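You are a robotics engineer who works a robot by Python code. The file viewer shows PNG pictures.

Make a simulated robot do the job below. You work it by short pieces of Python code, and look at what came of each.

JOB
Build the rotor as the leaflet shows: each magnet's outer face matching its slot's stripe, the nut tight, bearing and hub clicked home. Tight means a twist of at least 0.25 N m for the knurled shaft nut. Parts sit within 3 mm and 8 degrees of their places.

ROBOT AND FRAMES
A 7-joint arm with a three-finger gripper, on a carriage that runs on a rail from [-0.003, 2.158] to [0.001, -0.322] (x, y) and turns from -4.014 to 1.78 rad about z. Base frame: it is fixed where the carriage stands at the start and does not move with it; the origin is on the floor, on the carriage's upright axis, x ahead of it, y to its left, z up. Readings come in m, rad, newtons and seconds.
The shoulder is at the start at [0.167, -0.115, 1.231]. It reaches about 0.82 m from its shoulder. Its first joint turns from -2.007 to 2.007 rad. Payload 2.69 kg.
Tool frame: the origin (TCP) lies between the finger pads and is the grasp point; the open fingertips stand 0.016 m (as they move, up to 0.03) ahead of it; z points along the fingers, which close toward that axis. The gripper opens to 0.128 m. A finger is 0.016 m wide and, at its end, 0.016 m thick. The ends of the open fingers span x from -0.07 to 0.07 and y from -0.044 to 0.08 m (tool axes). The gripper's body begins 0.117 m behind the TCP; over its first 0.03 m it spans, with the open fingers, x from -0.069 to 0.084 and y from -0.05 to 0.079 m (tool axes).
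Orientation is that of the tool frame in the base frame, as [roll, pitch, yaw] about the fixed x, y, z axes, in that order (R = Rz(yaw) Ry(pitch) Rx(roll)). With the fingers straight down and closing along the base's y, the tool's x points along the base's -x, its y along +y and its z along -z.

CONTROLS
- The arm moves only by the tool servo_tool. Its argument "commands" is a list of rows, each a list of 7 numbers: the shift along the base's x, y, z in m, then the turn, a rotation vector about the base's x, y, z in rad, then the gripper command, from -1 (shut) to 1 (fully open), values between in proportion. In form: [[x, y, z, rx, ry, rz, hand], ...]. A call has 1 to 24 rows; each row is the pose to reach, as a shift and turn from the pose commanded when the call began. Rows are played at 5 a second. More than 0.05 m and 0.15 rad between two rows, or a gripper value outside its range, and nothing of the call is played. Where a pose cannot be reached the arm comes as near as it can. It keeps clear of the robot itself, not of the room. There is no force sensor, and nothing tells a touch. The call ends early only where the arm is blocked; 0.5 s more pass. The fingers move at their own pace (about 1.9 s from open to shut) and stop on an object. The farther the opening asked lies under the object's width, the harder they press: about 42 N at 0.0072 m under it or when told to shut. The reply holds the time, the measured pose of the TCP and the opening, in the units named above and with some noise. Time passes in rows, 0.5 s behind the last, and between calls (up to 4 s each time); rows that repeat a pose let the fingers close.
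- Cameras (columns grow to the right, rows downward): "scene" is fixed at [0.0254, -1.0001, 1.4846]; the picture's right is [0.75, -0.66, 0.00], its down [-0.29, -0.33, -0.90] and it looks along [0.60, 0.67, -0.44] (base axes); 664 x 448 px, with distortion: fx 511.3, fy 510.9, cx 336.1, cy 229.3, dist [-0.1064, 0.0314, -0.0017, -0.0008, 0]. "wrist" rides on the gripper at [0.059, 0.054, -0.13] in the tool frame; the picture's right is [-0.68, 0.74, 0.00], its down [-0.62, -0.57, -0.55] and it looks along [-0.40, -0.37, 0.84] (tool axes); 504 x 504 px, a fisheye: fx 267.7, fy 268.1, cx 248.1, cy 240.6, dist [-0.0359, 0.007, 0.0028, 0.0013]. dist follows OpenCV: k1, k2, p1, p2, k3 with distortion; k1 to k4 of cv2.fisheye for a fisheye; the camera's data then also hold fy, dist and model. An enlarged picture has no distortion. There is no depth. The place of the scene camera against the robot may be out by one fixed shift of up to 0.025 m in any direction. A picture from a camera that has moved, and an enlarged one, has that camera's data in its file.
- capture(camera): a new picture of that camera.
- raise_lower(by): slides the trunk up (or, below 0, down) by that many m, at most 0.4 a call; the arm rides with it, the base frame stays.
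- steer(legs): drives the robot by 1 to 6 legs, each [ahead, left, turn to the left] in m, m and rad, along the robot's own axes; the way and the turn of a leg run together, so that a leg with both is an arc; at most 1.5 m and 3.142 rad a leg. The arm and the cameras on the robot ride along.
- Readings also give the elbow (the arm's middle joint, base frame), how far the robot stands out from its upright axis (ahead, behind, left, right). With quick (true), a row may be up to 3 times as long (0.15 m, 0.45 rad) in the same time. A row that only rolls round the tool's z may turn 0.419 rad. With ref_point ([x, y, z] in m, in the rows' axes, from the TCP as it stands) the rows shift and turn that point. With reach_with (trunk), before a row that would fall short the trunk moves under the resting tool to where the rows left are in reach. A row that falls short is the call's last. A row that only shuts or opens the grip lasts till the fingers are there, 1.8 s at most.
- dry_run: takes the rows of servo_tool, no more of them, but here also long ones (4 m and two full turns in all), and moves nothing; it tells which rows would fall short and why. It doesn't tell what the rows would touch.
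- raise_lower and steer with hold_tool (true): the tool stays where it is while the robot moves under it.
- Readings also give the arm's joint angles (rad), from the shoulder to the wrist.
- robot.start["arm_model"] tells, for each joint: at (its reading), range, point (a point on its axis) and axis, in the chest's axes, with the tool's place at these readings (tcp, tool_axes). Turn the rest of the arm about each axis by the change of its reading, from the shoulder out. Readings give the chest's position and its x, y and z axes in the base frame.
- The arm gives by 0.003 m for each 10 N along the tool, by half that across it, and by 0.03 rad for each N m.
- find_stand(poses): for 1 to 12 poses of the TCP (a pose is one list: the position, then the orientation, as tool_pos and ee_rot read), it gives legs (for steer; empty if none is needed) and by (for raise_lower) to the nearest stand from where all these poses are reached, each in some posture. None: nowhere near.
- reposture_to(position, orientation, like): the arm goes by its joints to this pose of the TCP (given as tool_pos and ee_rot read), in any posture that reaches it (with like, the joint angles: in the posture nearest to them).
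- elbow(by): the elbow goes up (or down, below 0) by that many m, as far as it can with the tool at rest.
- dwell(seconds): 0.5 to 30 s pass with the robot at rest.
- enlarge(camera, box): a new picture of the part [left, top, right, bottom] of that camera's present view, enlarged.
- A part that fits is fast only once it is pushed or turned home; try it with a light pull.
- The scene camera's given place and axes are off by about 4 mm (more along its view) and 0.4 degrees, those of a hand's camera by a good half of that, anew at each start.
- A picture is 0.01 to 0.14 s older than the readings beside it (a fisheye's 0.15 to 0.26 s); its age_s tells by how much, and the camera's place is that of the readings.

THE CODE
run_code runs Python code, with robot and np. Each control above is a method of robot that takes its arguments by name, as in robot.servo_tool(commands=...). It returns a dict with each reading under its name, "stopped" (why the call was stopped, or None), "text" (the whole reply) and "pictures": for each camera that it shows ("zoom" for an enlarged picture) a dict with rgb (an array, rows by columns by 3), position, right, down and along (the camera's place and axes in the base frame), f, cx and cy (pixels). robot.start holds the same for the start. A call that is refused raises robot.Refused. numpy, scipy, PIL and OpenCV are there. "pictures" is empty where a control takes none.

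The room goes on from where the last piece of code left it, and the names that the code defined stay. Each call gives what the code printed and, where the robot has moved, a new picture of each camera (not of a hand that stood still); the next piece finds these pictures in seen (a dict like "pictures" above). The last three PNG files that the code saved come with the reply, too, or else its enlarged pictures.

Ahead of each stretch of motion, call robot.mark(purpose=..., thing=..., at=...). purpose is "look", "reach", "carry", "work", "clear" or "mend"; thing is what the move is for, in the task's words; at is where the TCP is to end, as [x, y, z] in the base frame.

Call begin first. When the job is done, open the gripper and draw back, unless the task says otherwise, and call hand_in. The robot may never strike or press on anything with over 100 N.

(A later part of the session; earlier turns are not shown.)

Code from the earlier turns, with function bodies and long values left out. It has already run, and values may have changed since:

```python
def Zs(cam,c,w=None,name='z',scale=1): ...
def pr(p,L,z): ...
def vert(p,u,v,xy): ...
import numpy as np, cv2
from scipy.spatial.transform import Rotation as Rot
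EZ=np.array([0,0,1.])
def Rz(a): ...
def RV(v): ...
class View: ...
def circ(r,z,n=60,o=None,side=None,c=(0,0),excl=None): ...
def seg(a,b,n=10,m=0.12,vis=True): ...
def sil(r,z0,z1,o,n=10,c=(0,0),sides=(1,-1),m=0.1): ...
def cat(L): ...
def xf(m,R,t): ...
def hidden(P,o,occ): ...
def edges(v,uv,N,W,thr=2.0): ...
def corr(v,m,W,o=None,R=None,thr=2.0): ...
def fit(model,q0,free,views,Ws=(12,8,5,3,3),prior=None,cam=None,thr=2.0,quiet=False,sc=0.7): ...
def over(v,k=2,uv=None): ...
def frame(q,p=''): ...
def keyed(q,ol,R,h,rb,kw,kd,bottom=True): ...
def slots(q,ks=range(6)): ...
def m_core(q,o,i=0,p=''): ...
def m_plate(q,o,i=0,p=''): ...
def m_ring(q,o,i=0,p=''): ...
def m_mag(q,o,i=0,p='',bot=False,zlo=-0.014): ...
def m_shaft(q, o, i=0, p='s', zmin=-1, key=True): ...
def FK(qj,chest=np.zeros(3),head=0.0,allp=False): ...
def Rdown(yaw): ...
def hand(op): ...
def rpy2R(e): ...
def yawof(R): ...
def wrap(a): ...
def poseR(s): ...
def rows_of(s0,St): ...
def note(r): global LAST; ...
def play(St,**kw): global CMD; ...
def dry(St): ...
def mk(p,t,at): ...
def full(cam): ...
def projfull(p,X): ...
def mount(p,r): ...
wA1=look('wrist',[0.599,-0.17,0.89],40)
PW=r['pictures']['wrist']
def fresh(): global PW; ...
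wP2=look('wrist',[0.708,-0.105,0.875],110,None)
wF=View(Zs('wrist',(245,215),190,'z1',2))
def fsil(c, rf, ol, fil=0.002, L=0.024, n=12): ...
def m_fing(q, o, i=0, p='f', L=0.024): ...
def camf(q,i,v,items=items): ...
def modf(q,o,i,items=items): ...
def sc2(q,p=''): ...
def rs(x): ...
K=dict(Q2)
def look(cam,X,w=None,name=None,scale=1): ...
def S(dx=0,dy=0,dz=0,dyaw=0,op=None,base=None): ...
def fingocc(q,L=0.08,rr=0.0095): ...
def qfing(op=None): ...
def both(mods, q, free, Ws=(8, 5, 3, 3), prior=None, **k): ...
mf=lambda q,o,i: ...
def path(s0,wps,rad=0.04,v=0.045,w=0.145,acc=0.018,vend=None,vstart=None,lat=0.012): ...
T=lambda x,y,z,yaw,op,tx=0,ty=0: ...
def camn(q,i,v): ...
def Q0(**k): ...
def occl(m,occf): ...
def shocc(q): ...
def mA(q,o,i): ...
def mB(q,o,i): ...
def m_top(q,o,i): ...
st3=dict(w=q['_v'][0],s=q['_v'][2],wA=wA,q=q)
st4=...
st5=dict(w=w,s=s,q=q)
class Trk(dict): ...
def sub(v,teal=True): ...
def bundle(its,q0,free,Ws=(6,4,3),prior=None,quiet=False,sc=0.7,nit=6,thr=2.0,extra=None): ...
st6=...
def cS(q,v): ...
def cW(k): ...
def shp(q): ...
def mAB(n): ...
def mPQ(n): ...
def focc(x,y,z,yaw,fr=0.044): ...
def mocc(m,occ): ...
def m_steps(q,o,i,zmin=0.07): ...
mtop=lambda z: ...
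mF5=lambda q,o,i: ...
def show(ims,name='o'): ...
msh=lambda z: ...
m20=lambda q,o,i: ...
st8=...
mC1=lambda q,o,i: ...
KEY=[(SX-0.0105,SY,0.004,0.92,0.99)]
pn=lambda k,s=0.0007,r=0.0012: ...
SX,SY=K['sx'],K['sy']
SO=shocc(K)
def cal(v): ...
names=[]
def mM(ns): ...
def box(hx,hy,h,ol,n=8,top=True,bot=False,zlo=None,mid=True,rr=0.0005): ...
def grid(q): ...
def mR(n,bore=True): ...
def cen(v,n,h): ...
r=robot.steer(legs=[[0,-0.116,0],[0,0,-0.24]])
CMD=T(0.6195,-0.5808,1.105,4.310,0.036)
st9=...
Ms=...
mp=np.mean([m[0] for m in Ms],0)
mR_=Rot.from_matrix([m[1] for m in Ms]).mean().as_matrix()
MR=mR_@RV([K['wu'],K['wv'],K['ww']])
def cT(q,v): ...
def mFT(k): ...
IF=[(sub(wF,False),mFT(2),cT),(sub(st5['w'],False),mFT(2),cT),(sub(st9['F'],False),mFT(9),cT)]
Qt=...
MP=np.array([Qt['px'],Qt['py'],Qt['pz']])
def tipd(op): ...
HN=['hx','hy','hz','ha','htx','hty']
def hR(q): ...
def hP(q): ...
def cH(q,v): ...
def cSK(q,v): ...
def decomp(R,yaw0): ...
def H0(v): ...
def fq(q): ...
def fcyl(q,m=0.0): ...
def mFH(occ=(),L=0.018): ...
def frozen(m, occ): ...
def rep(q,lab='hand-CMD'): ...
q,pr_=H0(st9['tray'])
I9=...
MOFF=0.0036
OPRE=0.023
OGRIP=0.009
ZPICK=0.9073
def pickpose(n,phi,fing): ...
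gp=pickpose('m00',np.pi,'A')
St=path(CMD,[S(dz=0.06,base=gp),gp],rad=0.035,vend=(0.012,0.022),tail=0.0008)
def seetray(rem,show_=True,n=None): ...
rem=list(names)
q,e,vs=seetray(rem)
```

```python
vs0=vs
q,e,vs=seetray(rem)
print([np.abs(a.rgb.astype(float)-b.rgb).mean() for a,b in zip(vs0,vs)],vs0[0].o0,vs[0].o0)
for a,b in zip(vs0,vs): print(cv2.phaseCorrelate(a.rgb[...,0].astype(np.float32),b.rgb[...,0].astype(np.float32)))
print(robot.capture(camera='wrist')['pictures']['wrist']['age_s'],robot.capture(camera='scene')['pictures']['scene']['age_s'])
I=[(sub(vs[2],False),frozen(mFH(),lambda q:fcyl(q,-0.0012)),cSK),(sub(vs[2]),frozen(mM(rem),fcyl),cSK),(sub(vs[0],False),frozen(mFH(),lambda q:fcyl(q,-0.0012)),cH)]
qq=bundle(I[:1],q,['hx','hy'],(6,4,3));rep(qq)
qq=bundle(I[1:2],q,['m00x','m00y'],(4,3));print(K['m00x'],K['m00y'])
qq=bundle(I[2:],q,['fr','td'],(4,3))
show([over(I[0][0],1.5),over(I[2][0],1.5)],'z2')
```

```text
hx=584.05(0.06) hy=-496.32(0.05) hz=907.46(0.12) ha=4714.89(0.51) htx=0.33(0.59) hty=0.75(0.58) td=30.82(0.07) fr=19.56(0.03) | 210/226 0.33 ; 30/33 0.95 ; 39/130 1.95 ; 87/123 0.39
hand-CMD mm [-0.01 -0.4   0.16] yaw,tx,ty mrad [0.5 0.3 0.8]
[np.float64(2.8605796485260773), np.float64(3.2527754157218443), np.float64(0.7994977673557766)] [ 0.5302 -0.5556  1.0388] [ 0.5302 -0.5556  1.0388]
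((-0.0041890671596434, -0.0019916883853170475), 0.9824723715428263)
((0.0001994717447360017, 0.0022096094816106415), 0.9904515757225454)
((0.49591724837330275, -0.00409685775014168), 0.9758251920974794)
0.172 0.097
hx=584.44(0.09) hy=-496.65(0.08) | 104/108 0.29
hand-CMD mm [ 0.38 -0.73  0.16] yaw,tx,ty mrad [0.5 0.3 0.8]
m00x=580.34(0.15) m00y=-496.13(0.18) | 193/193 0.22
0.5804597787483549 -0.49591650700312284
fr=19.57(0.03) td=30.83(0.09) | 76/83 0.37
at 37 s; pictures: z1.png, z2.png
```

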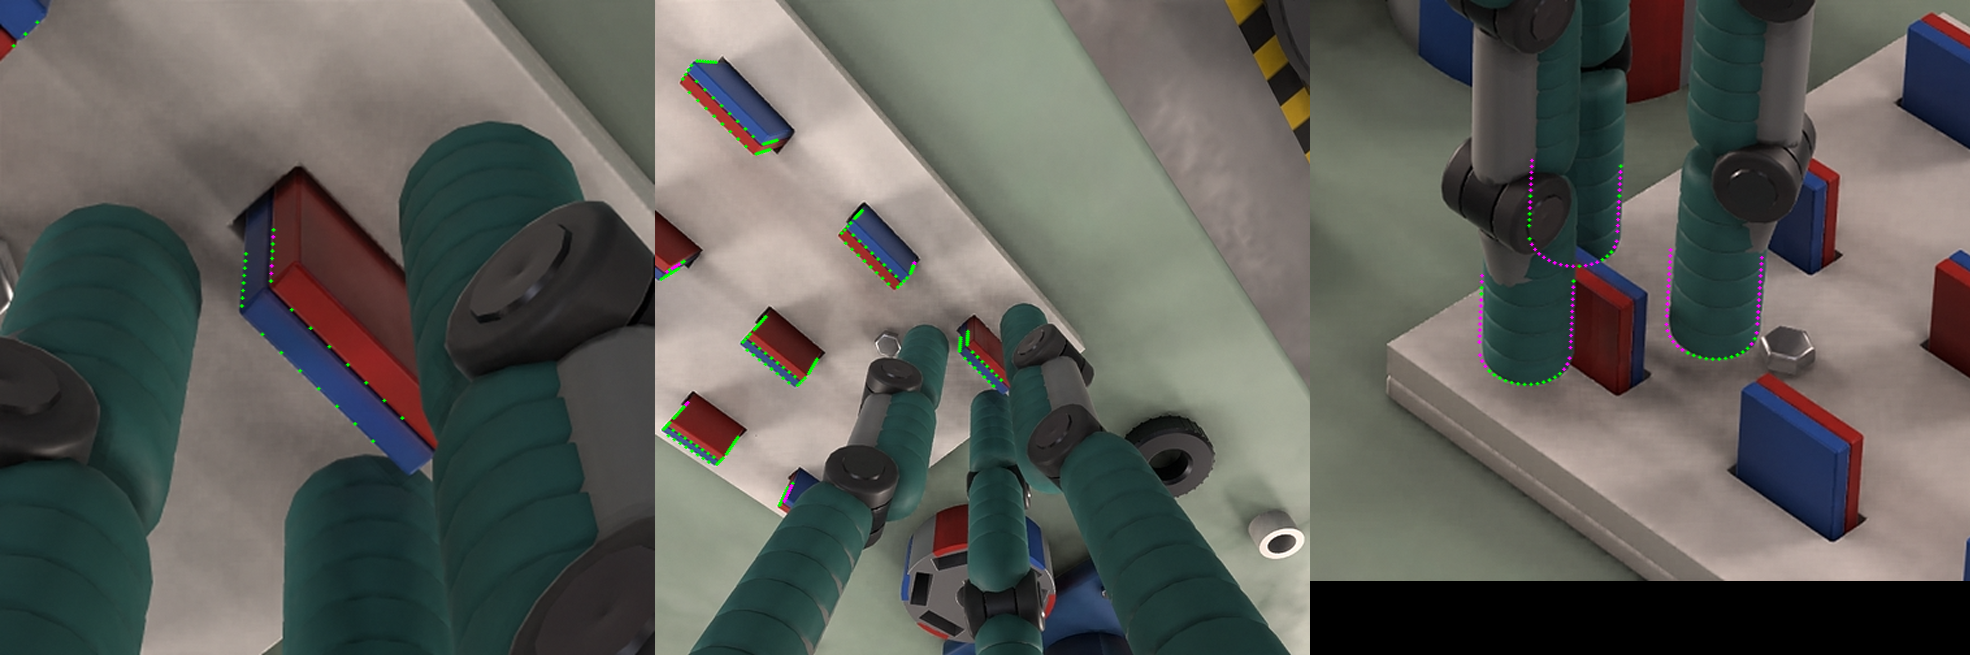

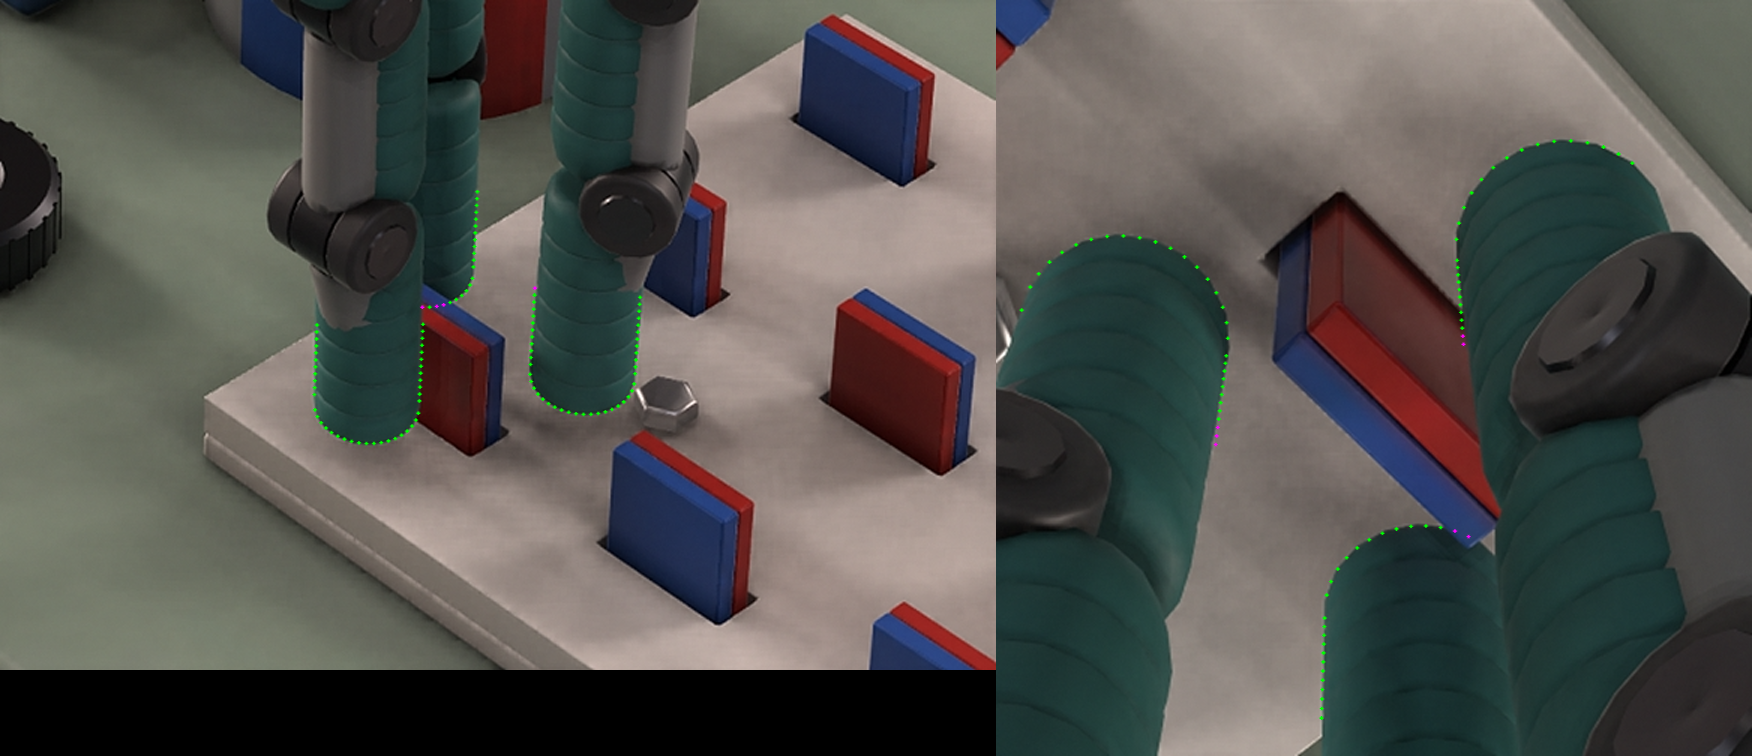

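```python
play([S(dy=0.0004,op=OGRIP)]);fresh()
def mHeld(bot=True,zlo=None,p='g'):
    def f(q,o,i):
        # the magnet, posed in the hand: gr along its outer normal, gt sideways, gd top below the TCP
        R0=RV([q['htx'],q['hty'],0])@Rz(q['ha']+q['gphi']);t=hP(q)+R0@[q['gr'],q['gt'],-q['gd']];R=R0@RV([q['gtx'],q['gty'],0])@Rz(q['ga_'])
        ol=R.T@(o-t);m=box(q['mt'],q['mw'],q['mh'],ol,n=14,bot=bot,zlo=zlo)
        return xf(m,R,t)
    return f
def heldpose(q):
    R0=RV([q['htx'],q['hty'],0])@Rz(q['ha']+q['gphi']);t=hP(q)+R0@[q['gr'],q['gt'],-q['gd']];return R0@RV([q['gtx'],q['gty'],0])@Rz(q['ga_']),t
GN=['gr','gt','gd','ga_','gtx','gty']
def seegrip(rem,fing,show_=True):
    w=look('wrist',CMD[:3]-[0,0,0.03],70);w2=look('wrist',CMD[:3]-[0,0,0.03],260);s=look('scene',CMD[:3]-[0,0,0.02],70)
    q,pr_=H0(w);q.update(gphi=(-np.pi/2 if fing=='A' else np.pi/6)+K['dfa'],gr=MOFF,gt=0,gd=ZPICK-K['mz'],ga_=0,gtx=0,gty=0)
    fo=lambda q:fcyl(q,-0.0012)
    I=[(sub(w2),frozen(mM(rem),fcyl),cH),(sub(s,False),frozen(mFH(),fo),cSK),(sub(w,False),frozen(mFH(),fo),cH),(sub(w),frozen(mHeld(False,-0.016),fcyl),cH),(sub(s),frozen(mHeld(False,-0.016),fcyl),cSK)]
    q=bundle(I[:2],q,HN[:3],(8,5),prior=pr_,quiet=True)
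    pg={'gtx':(0,0.02),'gty':(0,0.02),'ga_':(0,0.03),'gd':(q['hz']-K['mz'],0.0005)}
    q=bundle(I,q,HN+['td','fr']+GN,(8,5,3,3),prior={**pr_,**pg,'fr':(q['fr'],0.0003),'td':(q['td'],0.0003)});e=rep(q)
    if show_: show([over(I[3][0],1.3),over(I[2][0],1.3),over(I[4][0],1.3)[:,100:760]],'z1')
    return q,e,(w,w2,s)
rem.remove('m00')
qg,e,vs=seegrip(rem,'A');print(heldpose(qg)[1])
```

```text
t 37.9 stop=None pos [ 0.5824 -0.4957  0.9073] err mm [-1.7 -0.2  0. ] mrad [-0.  1. -0.] open 0.0142 q [0.243, -0.253, 0.995, 1.674, -0.14, 0.546, -1.941] chest z 1.2527
hx=584.27(0.07) hy=-496.63(0.05) hz=907.48(0.11) ha=4714.91(0.53) htx=0.11(0.59) hty=0.59(0.58) td=29.94(0.08) fr=14.53(0.03) gr=3.50(0.09) gt=-0.96(0.13) gd=20.00(0.19) ga_=7.00(9.05) gtx=-0.07(7.94) gty=0.51(8.42) | 183/202 0.26 ; 102/107 0.43 ; 54/80 0.78 ; 35/35 0.29 ; 27/27 0.23
hand-CMD mm [ 0.21 -1.12  0.18] yaw,tx,ty mrad [0.5 0.1 0.6]
[ 0.5808 -0.4957  0.8875]
at 38 s; pictures: scene, wrist, z1.png
```

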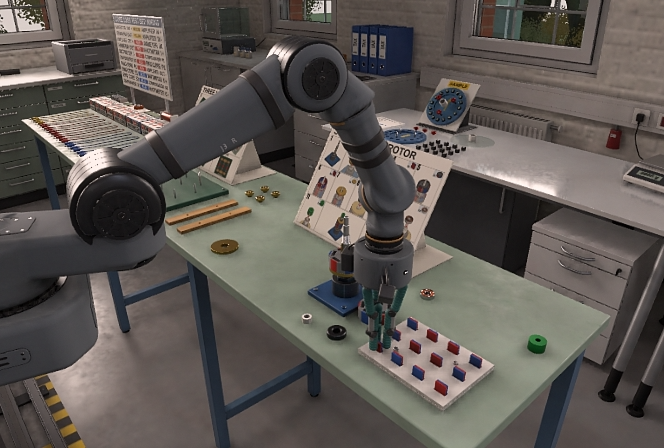

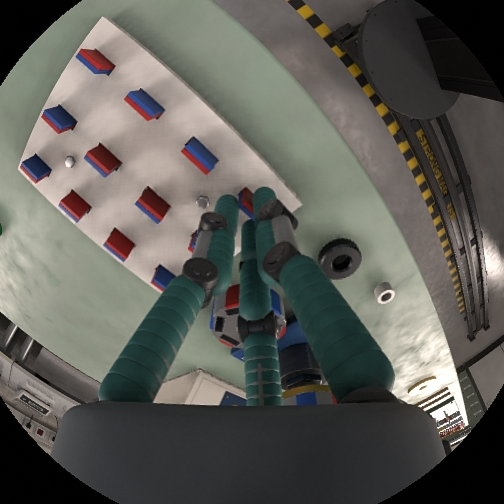

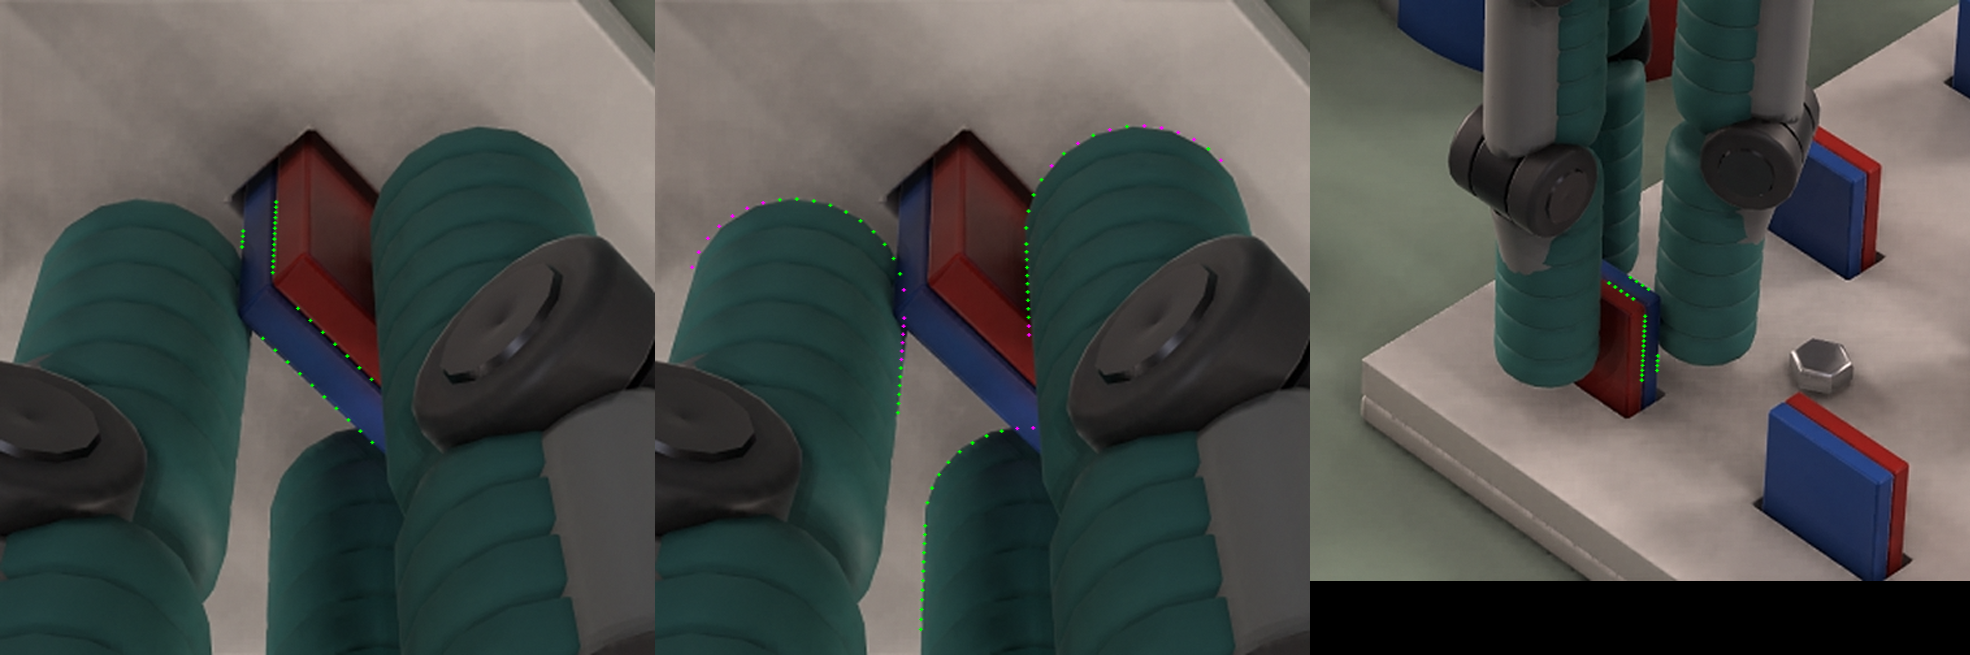

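```python
CORE='C1';K['mh']=0.025
def slotpose(k,core=None):
    c=core or CORE;a=K[c+'a']+k*np.pi/3;rr=(K['ri']+K['ro'])/2
    return np.array([K[c+'x']+rr*np.cos(a),K[c+'y']+rr*np.sin(a),K[c+'z']]),a
def placepose(k,qg,gap,yaw_near):
    X,a=slotpose(k);yaw=a-qg['gphi']-qg['ga_'];yaw=yaw_near+wrap(yaw-yaw_near)
    off=Rz(yaw+qg['gphi'])@[qg['gr'],qg['gt'],0]
    return T(X[0]-off[0],X[1]-off[1],X[2]+gap+K['mh']+qg['gd'],yaw,OGRIP)
def clearance(St,s0,qg=None,fr=0.0148):
    L=np.vstack([s0,St]);tt=np.linspace(0,len(L)-1,len(L)*8);P=np.stack([np.interp(tt,np.arange(len(L)),L[:,j]) for j in range(7)],1);c1=c2=1
    for s in P:
        q=dict(K,**dict(zip(HN,s[:6])),fr=max(fr,s[6]/2+0.008),td=0.030)
        for (x,y,r,z0,z1) in fcyl(q,-0.0005):
            for (X,Y,R,Z0,Z1) in SO+[(SX,SY,0.036,0.92,K[CORE+'z'])]:
                dz=max(z0-Z1,Z0-z1);dr=np.hypot(x-X,y-Y)-r-R+(0.0005 if R<0.02 else 0);c1=min(c1,max(dz,dr))
        if qg:
            c2=min(c2,max(s[2]-qg['gd']-K['mh']-K[CORE+'z'],np.hypot(s[0]-SX,s[1]-SY)-0.036-0.014))
    return round(c1*1e3,1),round(c2*1e3,1)
def radial(s,d,dz,a): return S(d*np.cos(a),d*np.sin(a),dz,base=s)
gh=placepose(0,qg,0.003,4.7);a=slotpose(0)[1]
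St=path(CMD,[S(dz=0.045),radial(gh,0.05,0.02,a),radial(gh,0.003,0.004,a),gh],rad=[0.025,0.04,0.003],vstart=(0.012,0.008),vend=(0.014,0.03),tail=0.0005,lat=0.02)
print(St,dry(St),clearance(St,CMD,qg))
```

```text
[[ 0.5841 -0.4955  0.9156  4.7144  0.      0.      0.009 ]
 [ 0.5841 -0.4946  0.9364  4.7145  0.      0.      0.009 ]
 [ 0.5851 -0.4812  0.9571  4.715   0.      0.      0.009 ]
 [ 0.5873 -0.4494  0.9714  4.7162  0.      0.      0.009 ]
 [ 0.5901 -0.4088  0.9883  4.7178  0.      0.      0.009 ]
 [ 0.5929 -0.3681  1.0052  4.7193  0.      0.      0.009 ]
 [ 0.597  -0.3328  1.0193  4.7207  0.      0.      0.009 ]
 [ 0.6095 -0.3152  1.0227  4.7213  0.      0.      0.009 ]
 [ 0.6249 -0.3125  1.0185  4.7214  0.      0.      0.009 ]
 [ 0.6379 -0.3123  1.0141  4.7214  0.      0.      0.009 ]
 [ 0.6446 -0.3122  1.0108  4.7214  0.      0.      0.009 ]
 [ 0.6462 -0.3122  1.0088  4.7214  0.      0.      0.009 ]
 [ 0.6467 -0.3122  1.0081  4.7214  0.      0.      0.009 ]] every row is in reach (np.float64(1.3), np.float64(3.0))
at 38 s; pictures: scene, wrist
```

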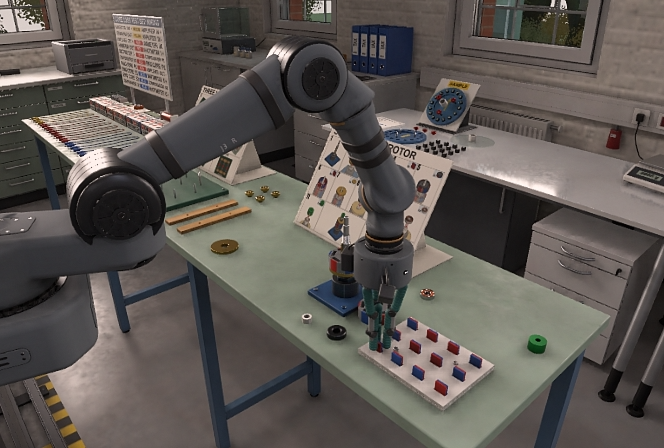

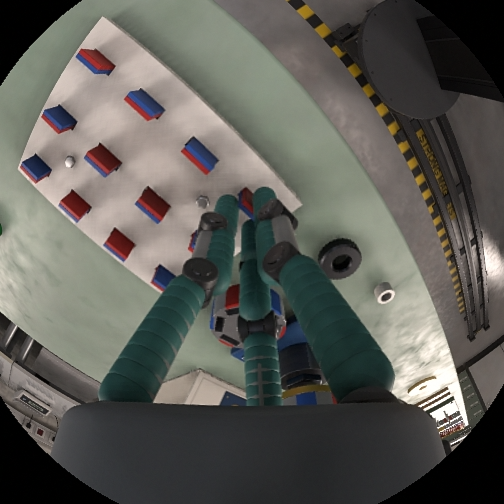

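```python
mk('carry','magnet',S(dz=-0.015,base=gh));play(St);fresh()
w=look('wrist',CMD[:3]-[0,0,0.04],60,'z1',2);s=look('scene',CMD[:3]-[0,0,0.035],60,'z2',2);w2=look('wrist',[SX,SY,0.96],170,'z3',2)
```

```text
t 41.1 stop=None pos [ 0.6479 -0.3124  1.0076] err mm [ 1.2 -0.2 -0.5] mrad [-0.  1.  3.] open 0.0142 q [-0.051, -0.304, 0.85, 1.443, -0.265, 0.991, -1.731] chest z 1.2527
at 41 s; pictures: scene, wrist, z1.png, z2.png, z3.png
```

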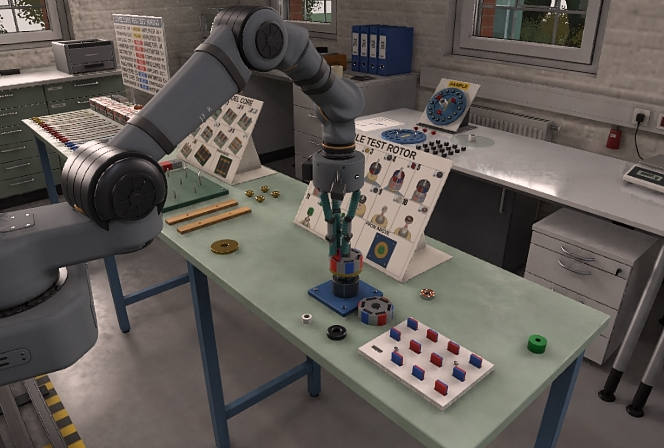

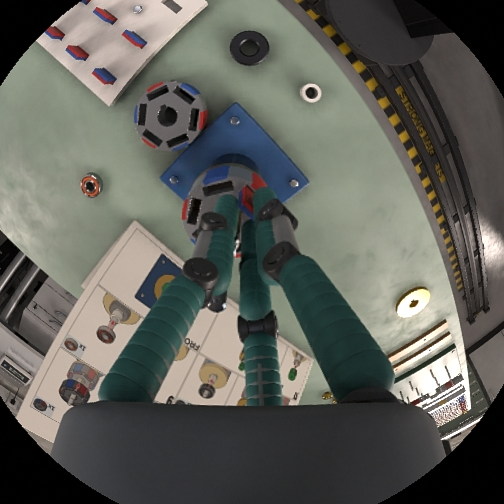

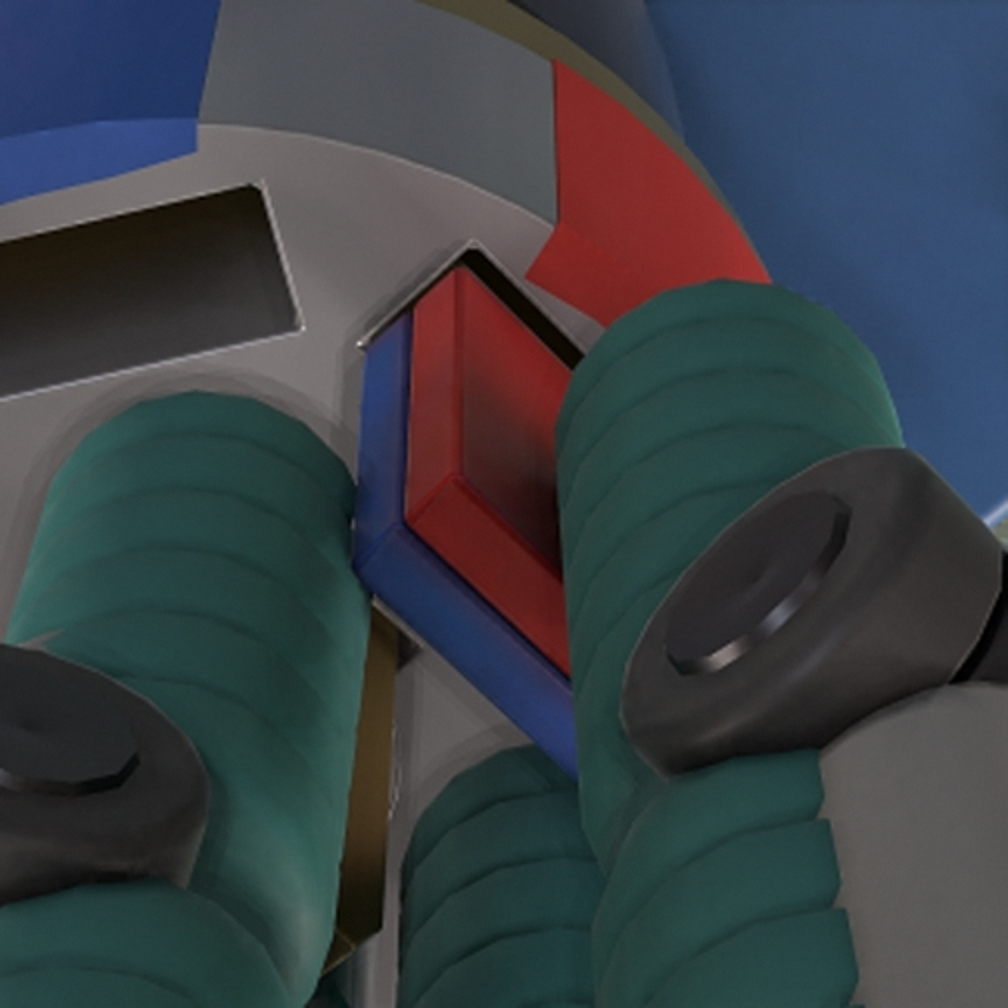

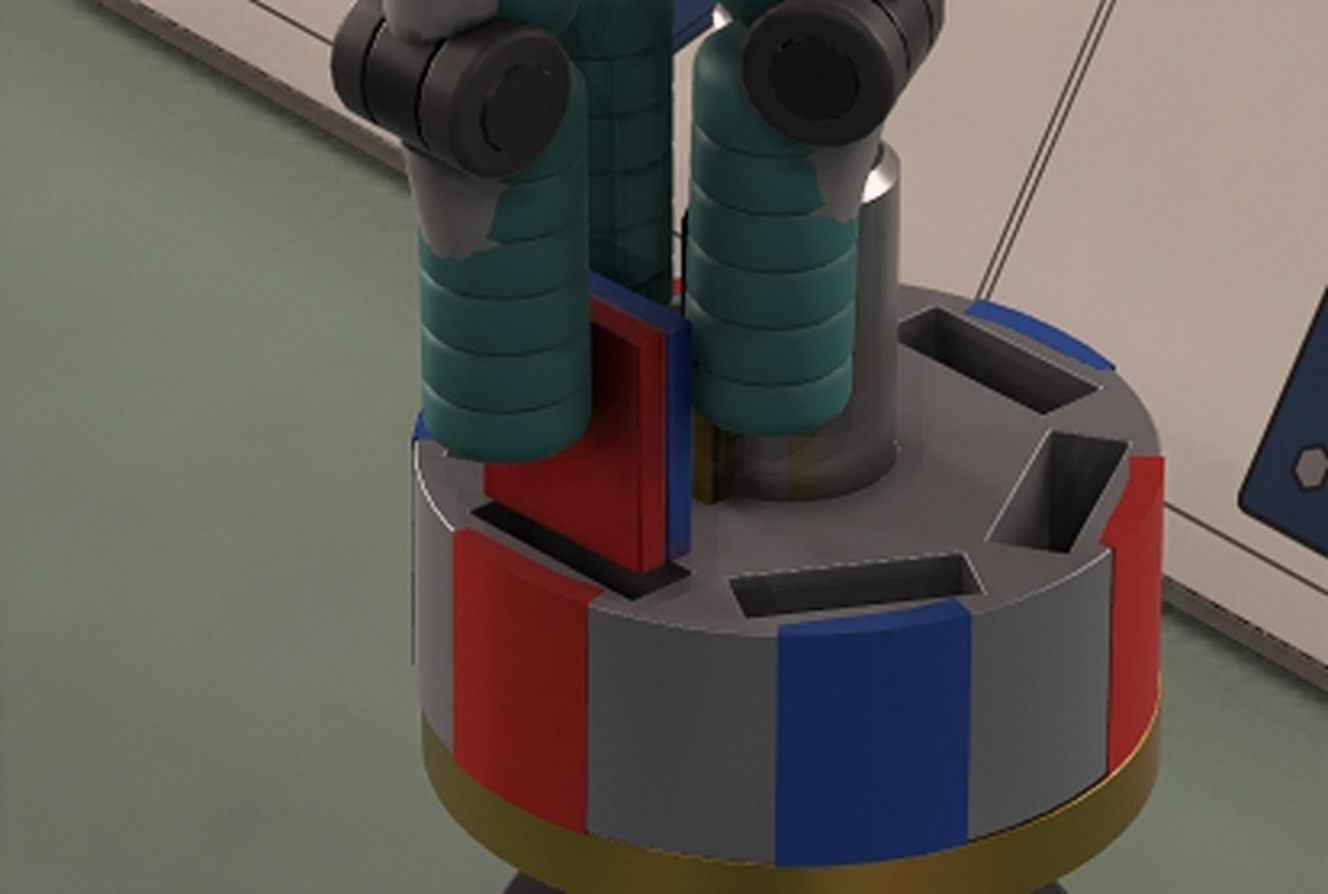

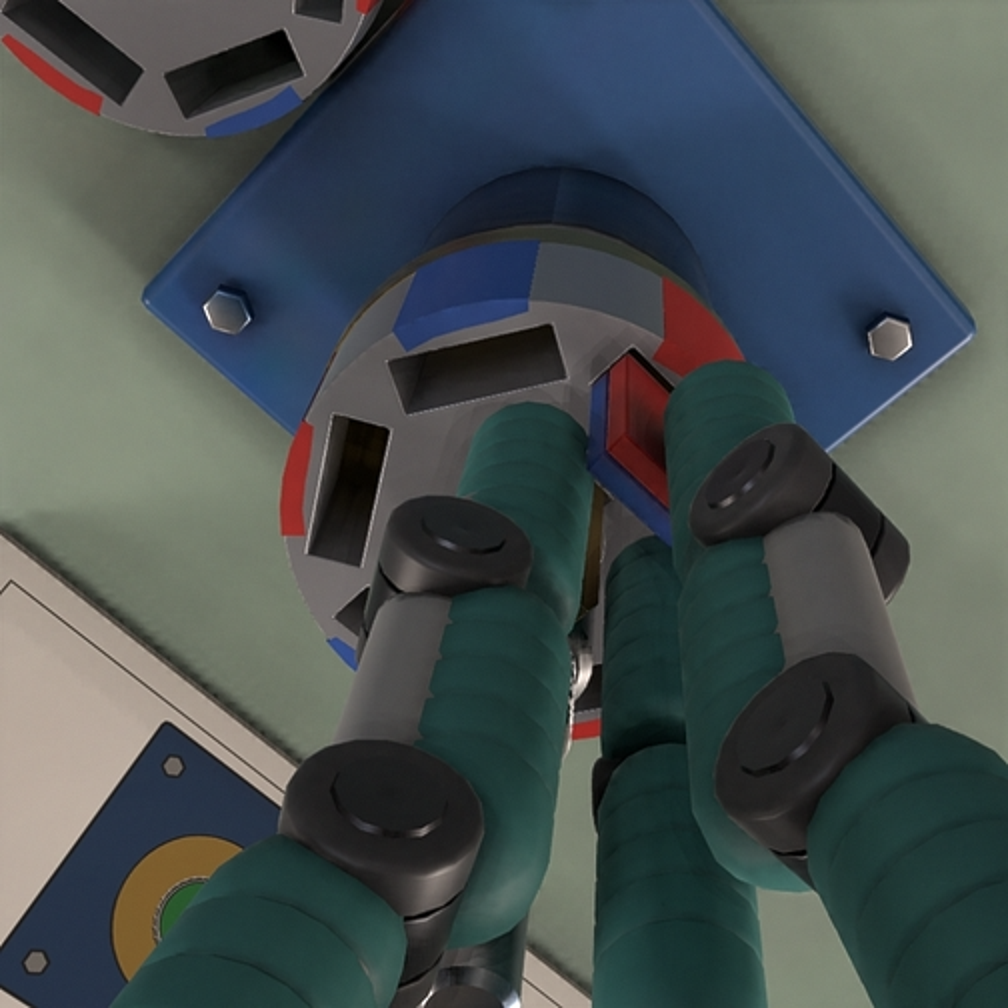

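```python
def chroma(v):
    u=sub(v);x=v.g;u._g=np.stack([np.clip(x[...,0]-x[...,1]-4,0,None),np.clip(x[...,2]-x[...,1]-3,0,None)*1.3,x.mean(2)*0.15],-1)*2;return u
def magocc(q,m=0.0012):
    R,t=heldpose(q);return [(*(t+R@[0,y,0])[:2],0.0036+m,t[2]-q['mh']-m*0.3,t[2]) for y in np.linspace(-0.0085,0.0085,9)]
def coreM(): 
    c=CORE
    def f(q,o,i):
        R,t=frame(q,c);ol=R.T@(o-t);L=[circ(q['cR'],0,120),sil(q['cR'],-q['ch'],0,ol,8)]+slots(q,[k for k in range(6) if k not in FILLED])
        return xf(cat(L),R,t)
    return f
FILLED=[]
def offs(q,k):
    R,t=heldpose(q);b=t-R[:,2]*q['mh'];a=q[CORE+'a']+k*np.pi/3;rr=(q['ri']+q['ro'])/2
    X=np.array([q[CORE+'x']+rr*np.cos(a),q[CORE+'y']+rr*np.sin(a),q[CORE+'z']]);d=b-X;dl=Rz(-a)@d
    rv=Rot.from_matrix(R@Rz(a).T).as_rotvec();rl=Rz(-a)@rv
    print('bottom-slot: xyz',(d*1e3).round(2),'radial,tang',(dl[:2]*1e3).round(2),'rot xyz mrad',(rv*1e3).round(1),'about rad,tang',(rl[:2]*1e3).round(1))
    return d,rv
def seeslot(k,qg,show_=True,free=(),views=None,scene=True,bot=True):
    w,w2,s=views or (look('wrist',CMD[:3]-[0,0,0.04],64),look('wrist',[SX,SY,K[CORE+'z']],150),look('scene',[SX,SY,K[CORE+'z']+0.008],64))
    q,pr_=H0(w);q.update({k_:qg[k_] for k_ in GN+['gphi']});q.update(fr=0.01455,td=0.02994)
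    oc=lambda q:fcyl(q,0.0005)+SO+KEY+magocc(q);fo=lambda q:fcyl(q,-0.0012)+SO+magocc(q,0)
    zl=None if bot else -0.011
    mk_=lambda:[(sub(w2),frozen(coreM(),oc),cH),(sub(w),frozen(coreM(),oc),cH),(sub(s,False),frozen(mFH(),fo),cSK),(chroma(w),frozen(mHeld(bot,zl),lambda q:fcyl(q,-0.0006)),cH),(chroma(s),frozen(mHeld(bot,zl),lambda q:fcyl(q,0)+SO),cSK),(sub(s),frozen(coreM(),oc),cSK)]
    I=mk_();q=bundle(I[:1],q,HN[:3],(14,9,5),prior=pr_,quiet=True)
    I=mk_();pg={'gtx':(0,0.015),'gty':(0,0.015),'ga_':(qg['ga_'],0.02),'gd':(qg['gd'],0.0002),'gr':(qg['gr'],0.0003),'gt':(qg['gt'],0.0005)}
    pc={CORE+a:(K[CORE+a],sg) for a,sg in(('x',0.0003),('y',0.0003),('a',0.02))}
    use=I if scene else [I[j] for j in(0,1,3,5)]
    q=bundle(use,q,HN+GN+list(pc)+list(free),(6,4,3,3),prior={**pr_,**pg,**pc});e=rep(q);d,rv=offs(q,k)
    if show_:
        A=over(I[3][0],1.4);I[1][0].rgb=cv2.resize(A,(504,504),interpolation=cv2.INTER_AREA);ims=[over(I[1][0],1.4),over(I[0][0],1.1)]
        if scene: I[2][0].rgb=over(I[4][0],1);ims.append(over(I[2][0],1.5)[:,130:860])
        show(ims,'z1')
    q['_views']=(w,w2,s);return q,d,rv
K['mh']=0.0243
q,d,rv=seeslot(0,qg,free=['mh'])
q2,_,_=seeslot(0,qg,False,free=['mh'],views=q['_views'],scene=False)
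```

```text
hx=646.53(0.07) hy=-313.13(0.07) hz=1007.19(0.10) ha=4723.03(0.59) htx=0.11(0.59) hty=0.01(0.58) gr=3.54(0.05) gt=-0.97(0.08) gd=19.95(0.09) ga_=8.58(6.37) gtx=6.78(4.91) gty=-3.65(3.63) C1x=670.16(0.05) C1y=-310.82(0.05) C1a=3156.56(1.94) mh=24.59(0.15) | 96/111 0.35 ; 34/36 0.53 ; 89/96 0.48 ; 44/46 0.11 ; 49/49 0.28 ; 196/206 0.28
hand-CMD mm [-0.2  -0.92 -0.9 ] yaw,tx,ty mrad [1.6 0.1 0. ]
bottom-slot: xyz [-0.32 -1.13  2.56] radial,tang [0.33 1.13] rot xyz mrad [-6.7  3.6  2.2] about rad,tang [ 6.6 -3.7]
hx=646.48(0.12) hy=-313.22(0.09) hz=1007.49(0.29) ha=4723.06(0.59) htx=0.12(0.60) hty=0.12(0.60) gr=3.52(0.06) gt=-0.99(0.10) gd=20.00(0.10) ga_=8.81(7.25) gtx=2.05(5.86) gty=1.92(5.90) C1x=670.17(0.05) C1y=-310.82(0.05) C1a=3157.17(2.09) mh=25.20(0.54) | 97/111 0.38 ; 34/36 0.58 ; 45/46 0.14 ; 195/206 0.27
hand-CMD mm [-0.25 -1.   -0.6 ] yaw,tx,ty mrad [1.6 0.1 0.1]
bottom-slot: xyz [-0.23 -1.06  2.2 ] radial,tang [0.25 1.06] rot xyz mrad [-1.9 -1.8  1.9] about rad,tang [1.9 1.8]
at 41 s; pictures: z1.png
```

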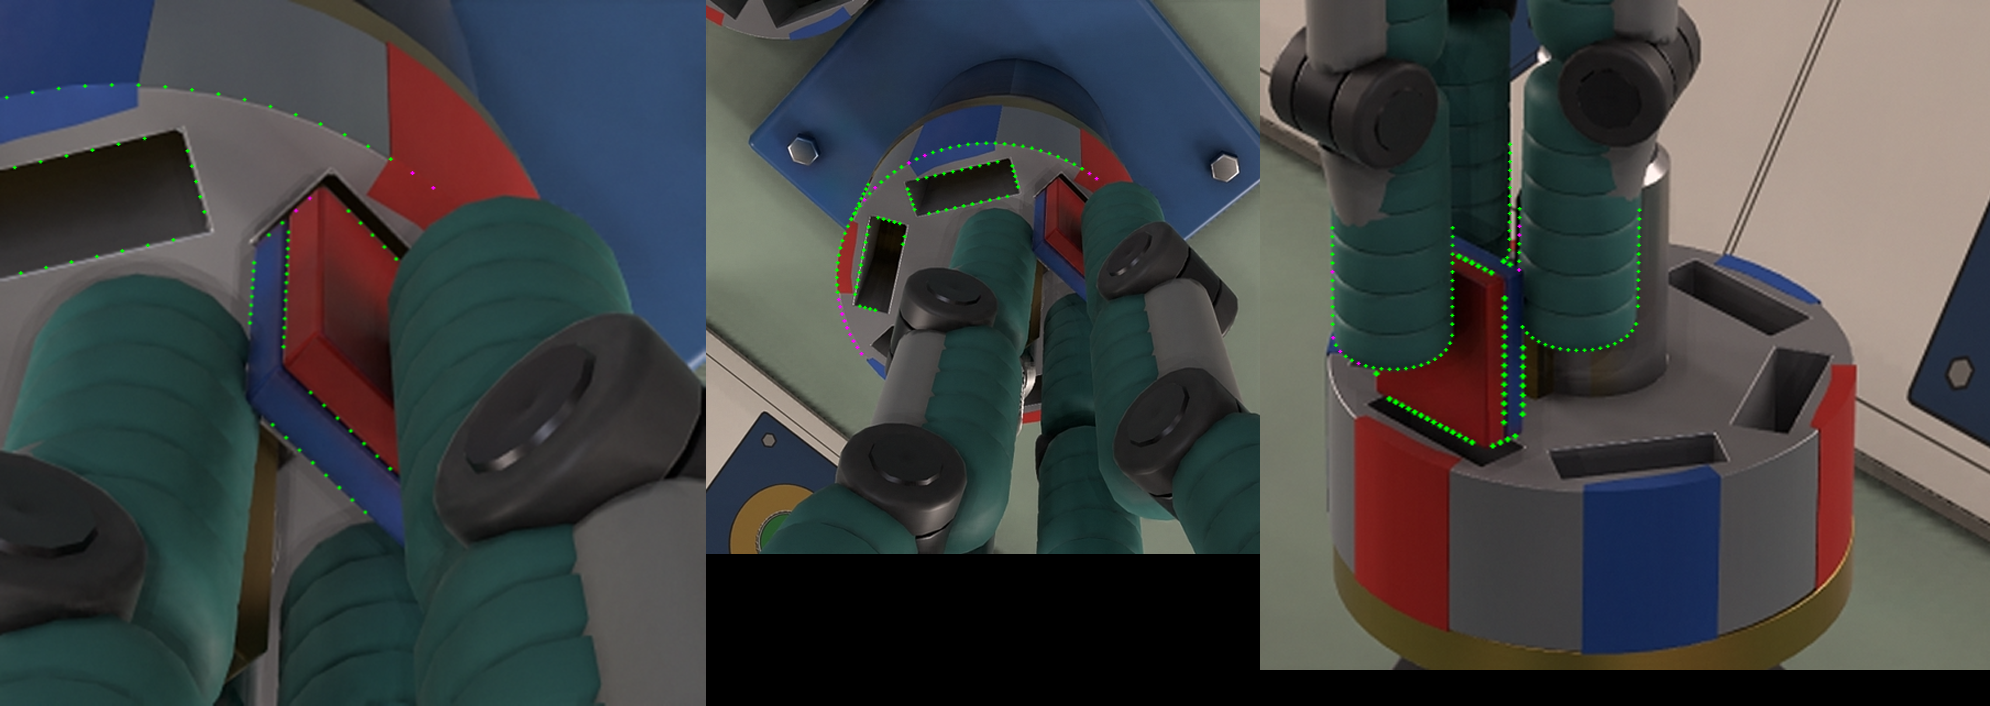

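```python
K['mh']=0.0247;qg.update({k:q[k] for k in GN})
CMD[1]-=0.0009
play([S(0.0003,0.0011,-0.0008),S(0.0003,0.0011,-0.0015)]);fresh()
q,d,rv=seeslot(0,qg)
```

```text
t 41.6 stop=None pos [ 0.6483 -0.311   1.0059] err mm [ 1.3  1.  -0.7] mrad [-0.  1.  3.] open 0.0142 q [-0.052, -0.302, 0.855, 1.436, -0.265, 0.993, -1.73] chest z 1.2527
hx=647.59(0.07) hy=-312.37(0.07) hz=1006.30(0.09) ha=4723.05(0.59) htx=-0.63(0.59) hty=1.33(0.58) gr=3.55(0.05) gt=-0.94(0.08) gd=19.86(0.08) ga_=8.63(6.29) gtx=5.80(4.59) gty=-2.59(2.87) C1x=670.19(0.05) C1y=-310.82(0.05) C1a=3154.19(1.94) | 100/115 0.38 ; 28/39 0.34 ; 93/96 0.51 ; 44/46 0.11 ; 48/48 0.23 ; 195/205 0.30
hand-CMD mm [ 0.56 -0.36 -0.29] yaw,tx,ty mrad [ 1.6 -0.6  1.3]
bottom-slot: xyz [ 0.68 -0.48  1.65] radial,tang [-0.67  0.49] rot xyz mrad [-6.4  3.9  4.7] about rad,tang [ 6.4 -4. ]
at 42 s; pictures: scene, wrist, z1.png
```

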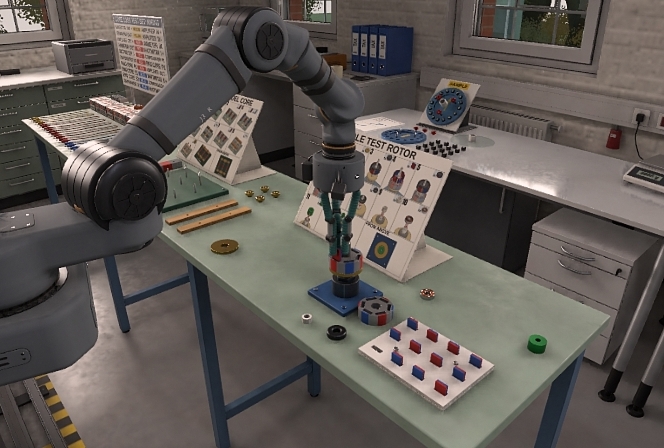

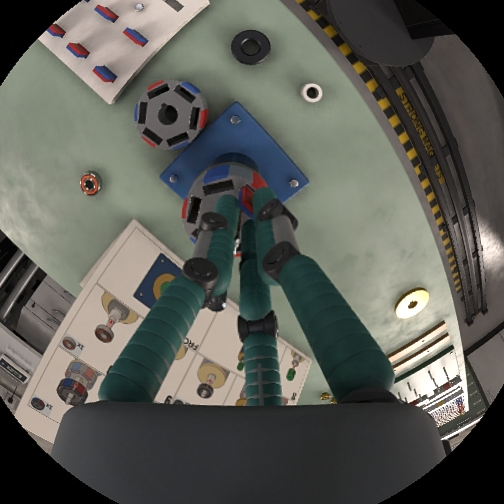

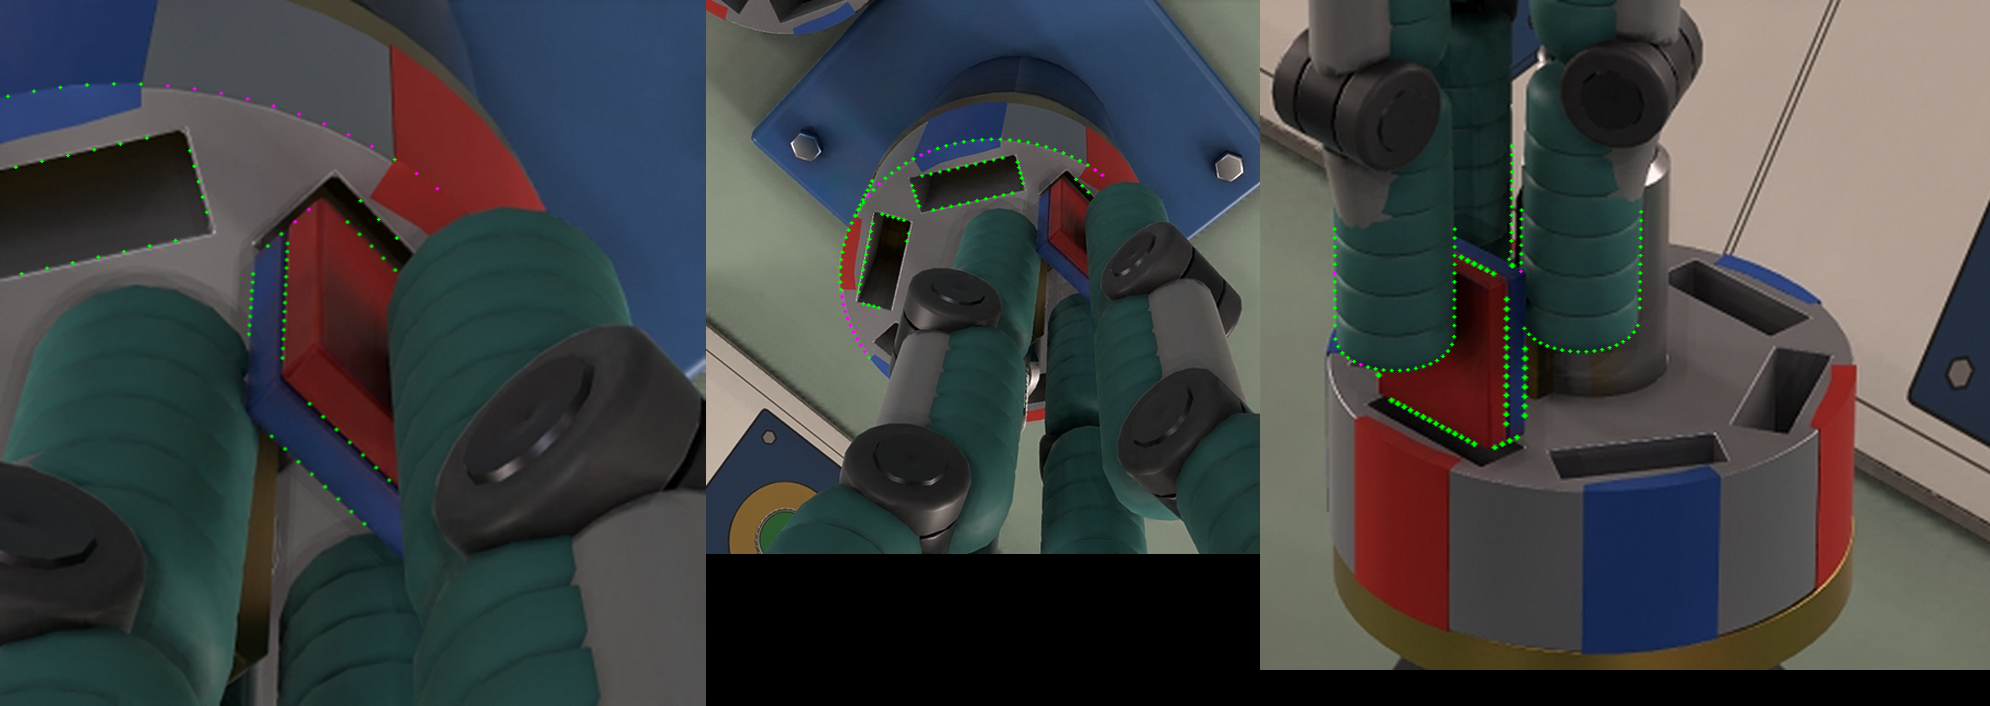

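```python
def settle(t=0.5):
    note(robot.dwell(seconds=t));fresh()
settle();q,d,rv=seeslot(0,qg,False)
```

```text
t 42.1 stop=None pos [ 0.6482 -0.3111  1.006 ] err mm [ 1.2  0.9 -0.6] mrad [-0.  1.  3.] open 0.0142 q [-0.052, -0.302, 0.853, 1.438, -0.265, 0.991, -1.73] chest z 1.2527
hx=647.77(0.07) hy=-312.22(0.07) hz=1006.26(0.09) ha=4723.17(0.58) htx=-0.48(0.59) hty=1.16(0.58) gr=3.54(0.05) gt=-0.94(0.08) gd=19.87(0.08) ga_=9.55(6.28) gtx=5.84(4.59) gty=-2.75(2.85) C1x=670.18(0.05) C1y=-310.83(0.05) C1a=3154.72(1.82) | 104/119 0.41 ; 29/41 0.44 ; 94/96 0.53 ; 44/46 0.12 ; 49/49 0.23 ; 196/205 0.29
hand-CMD mm [ 0.74 -0.2  -0.33] yaw,tx,ty mrad [ 1.8 -0.5  1.2]
bottom-slot: xyz [ 0.87 -0.29  1.61] radial,tang [-0.87  0.3 ] rot xyz mrad [-6.3  3.9  5.2] about rad,tang [ 6.3 -4. ]
at 42 s; pictures: scene, wrist, 205_zoom.png, 206_zoom.png, 207_zoom.png
```

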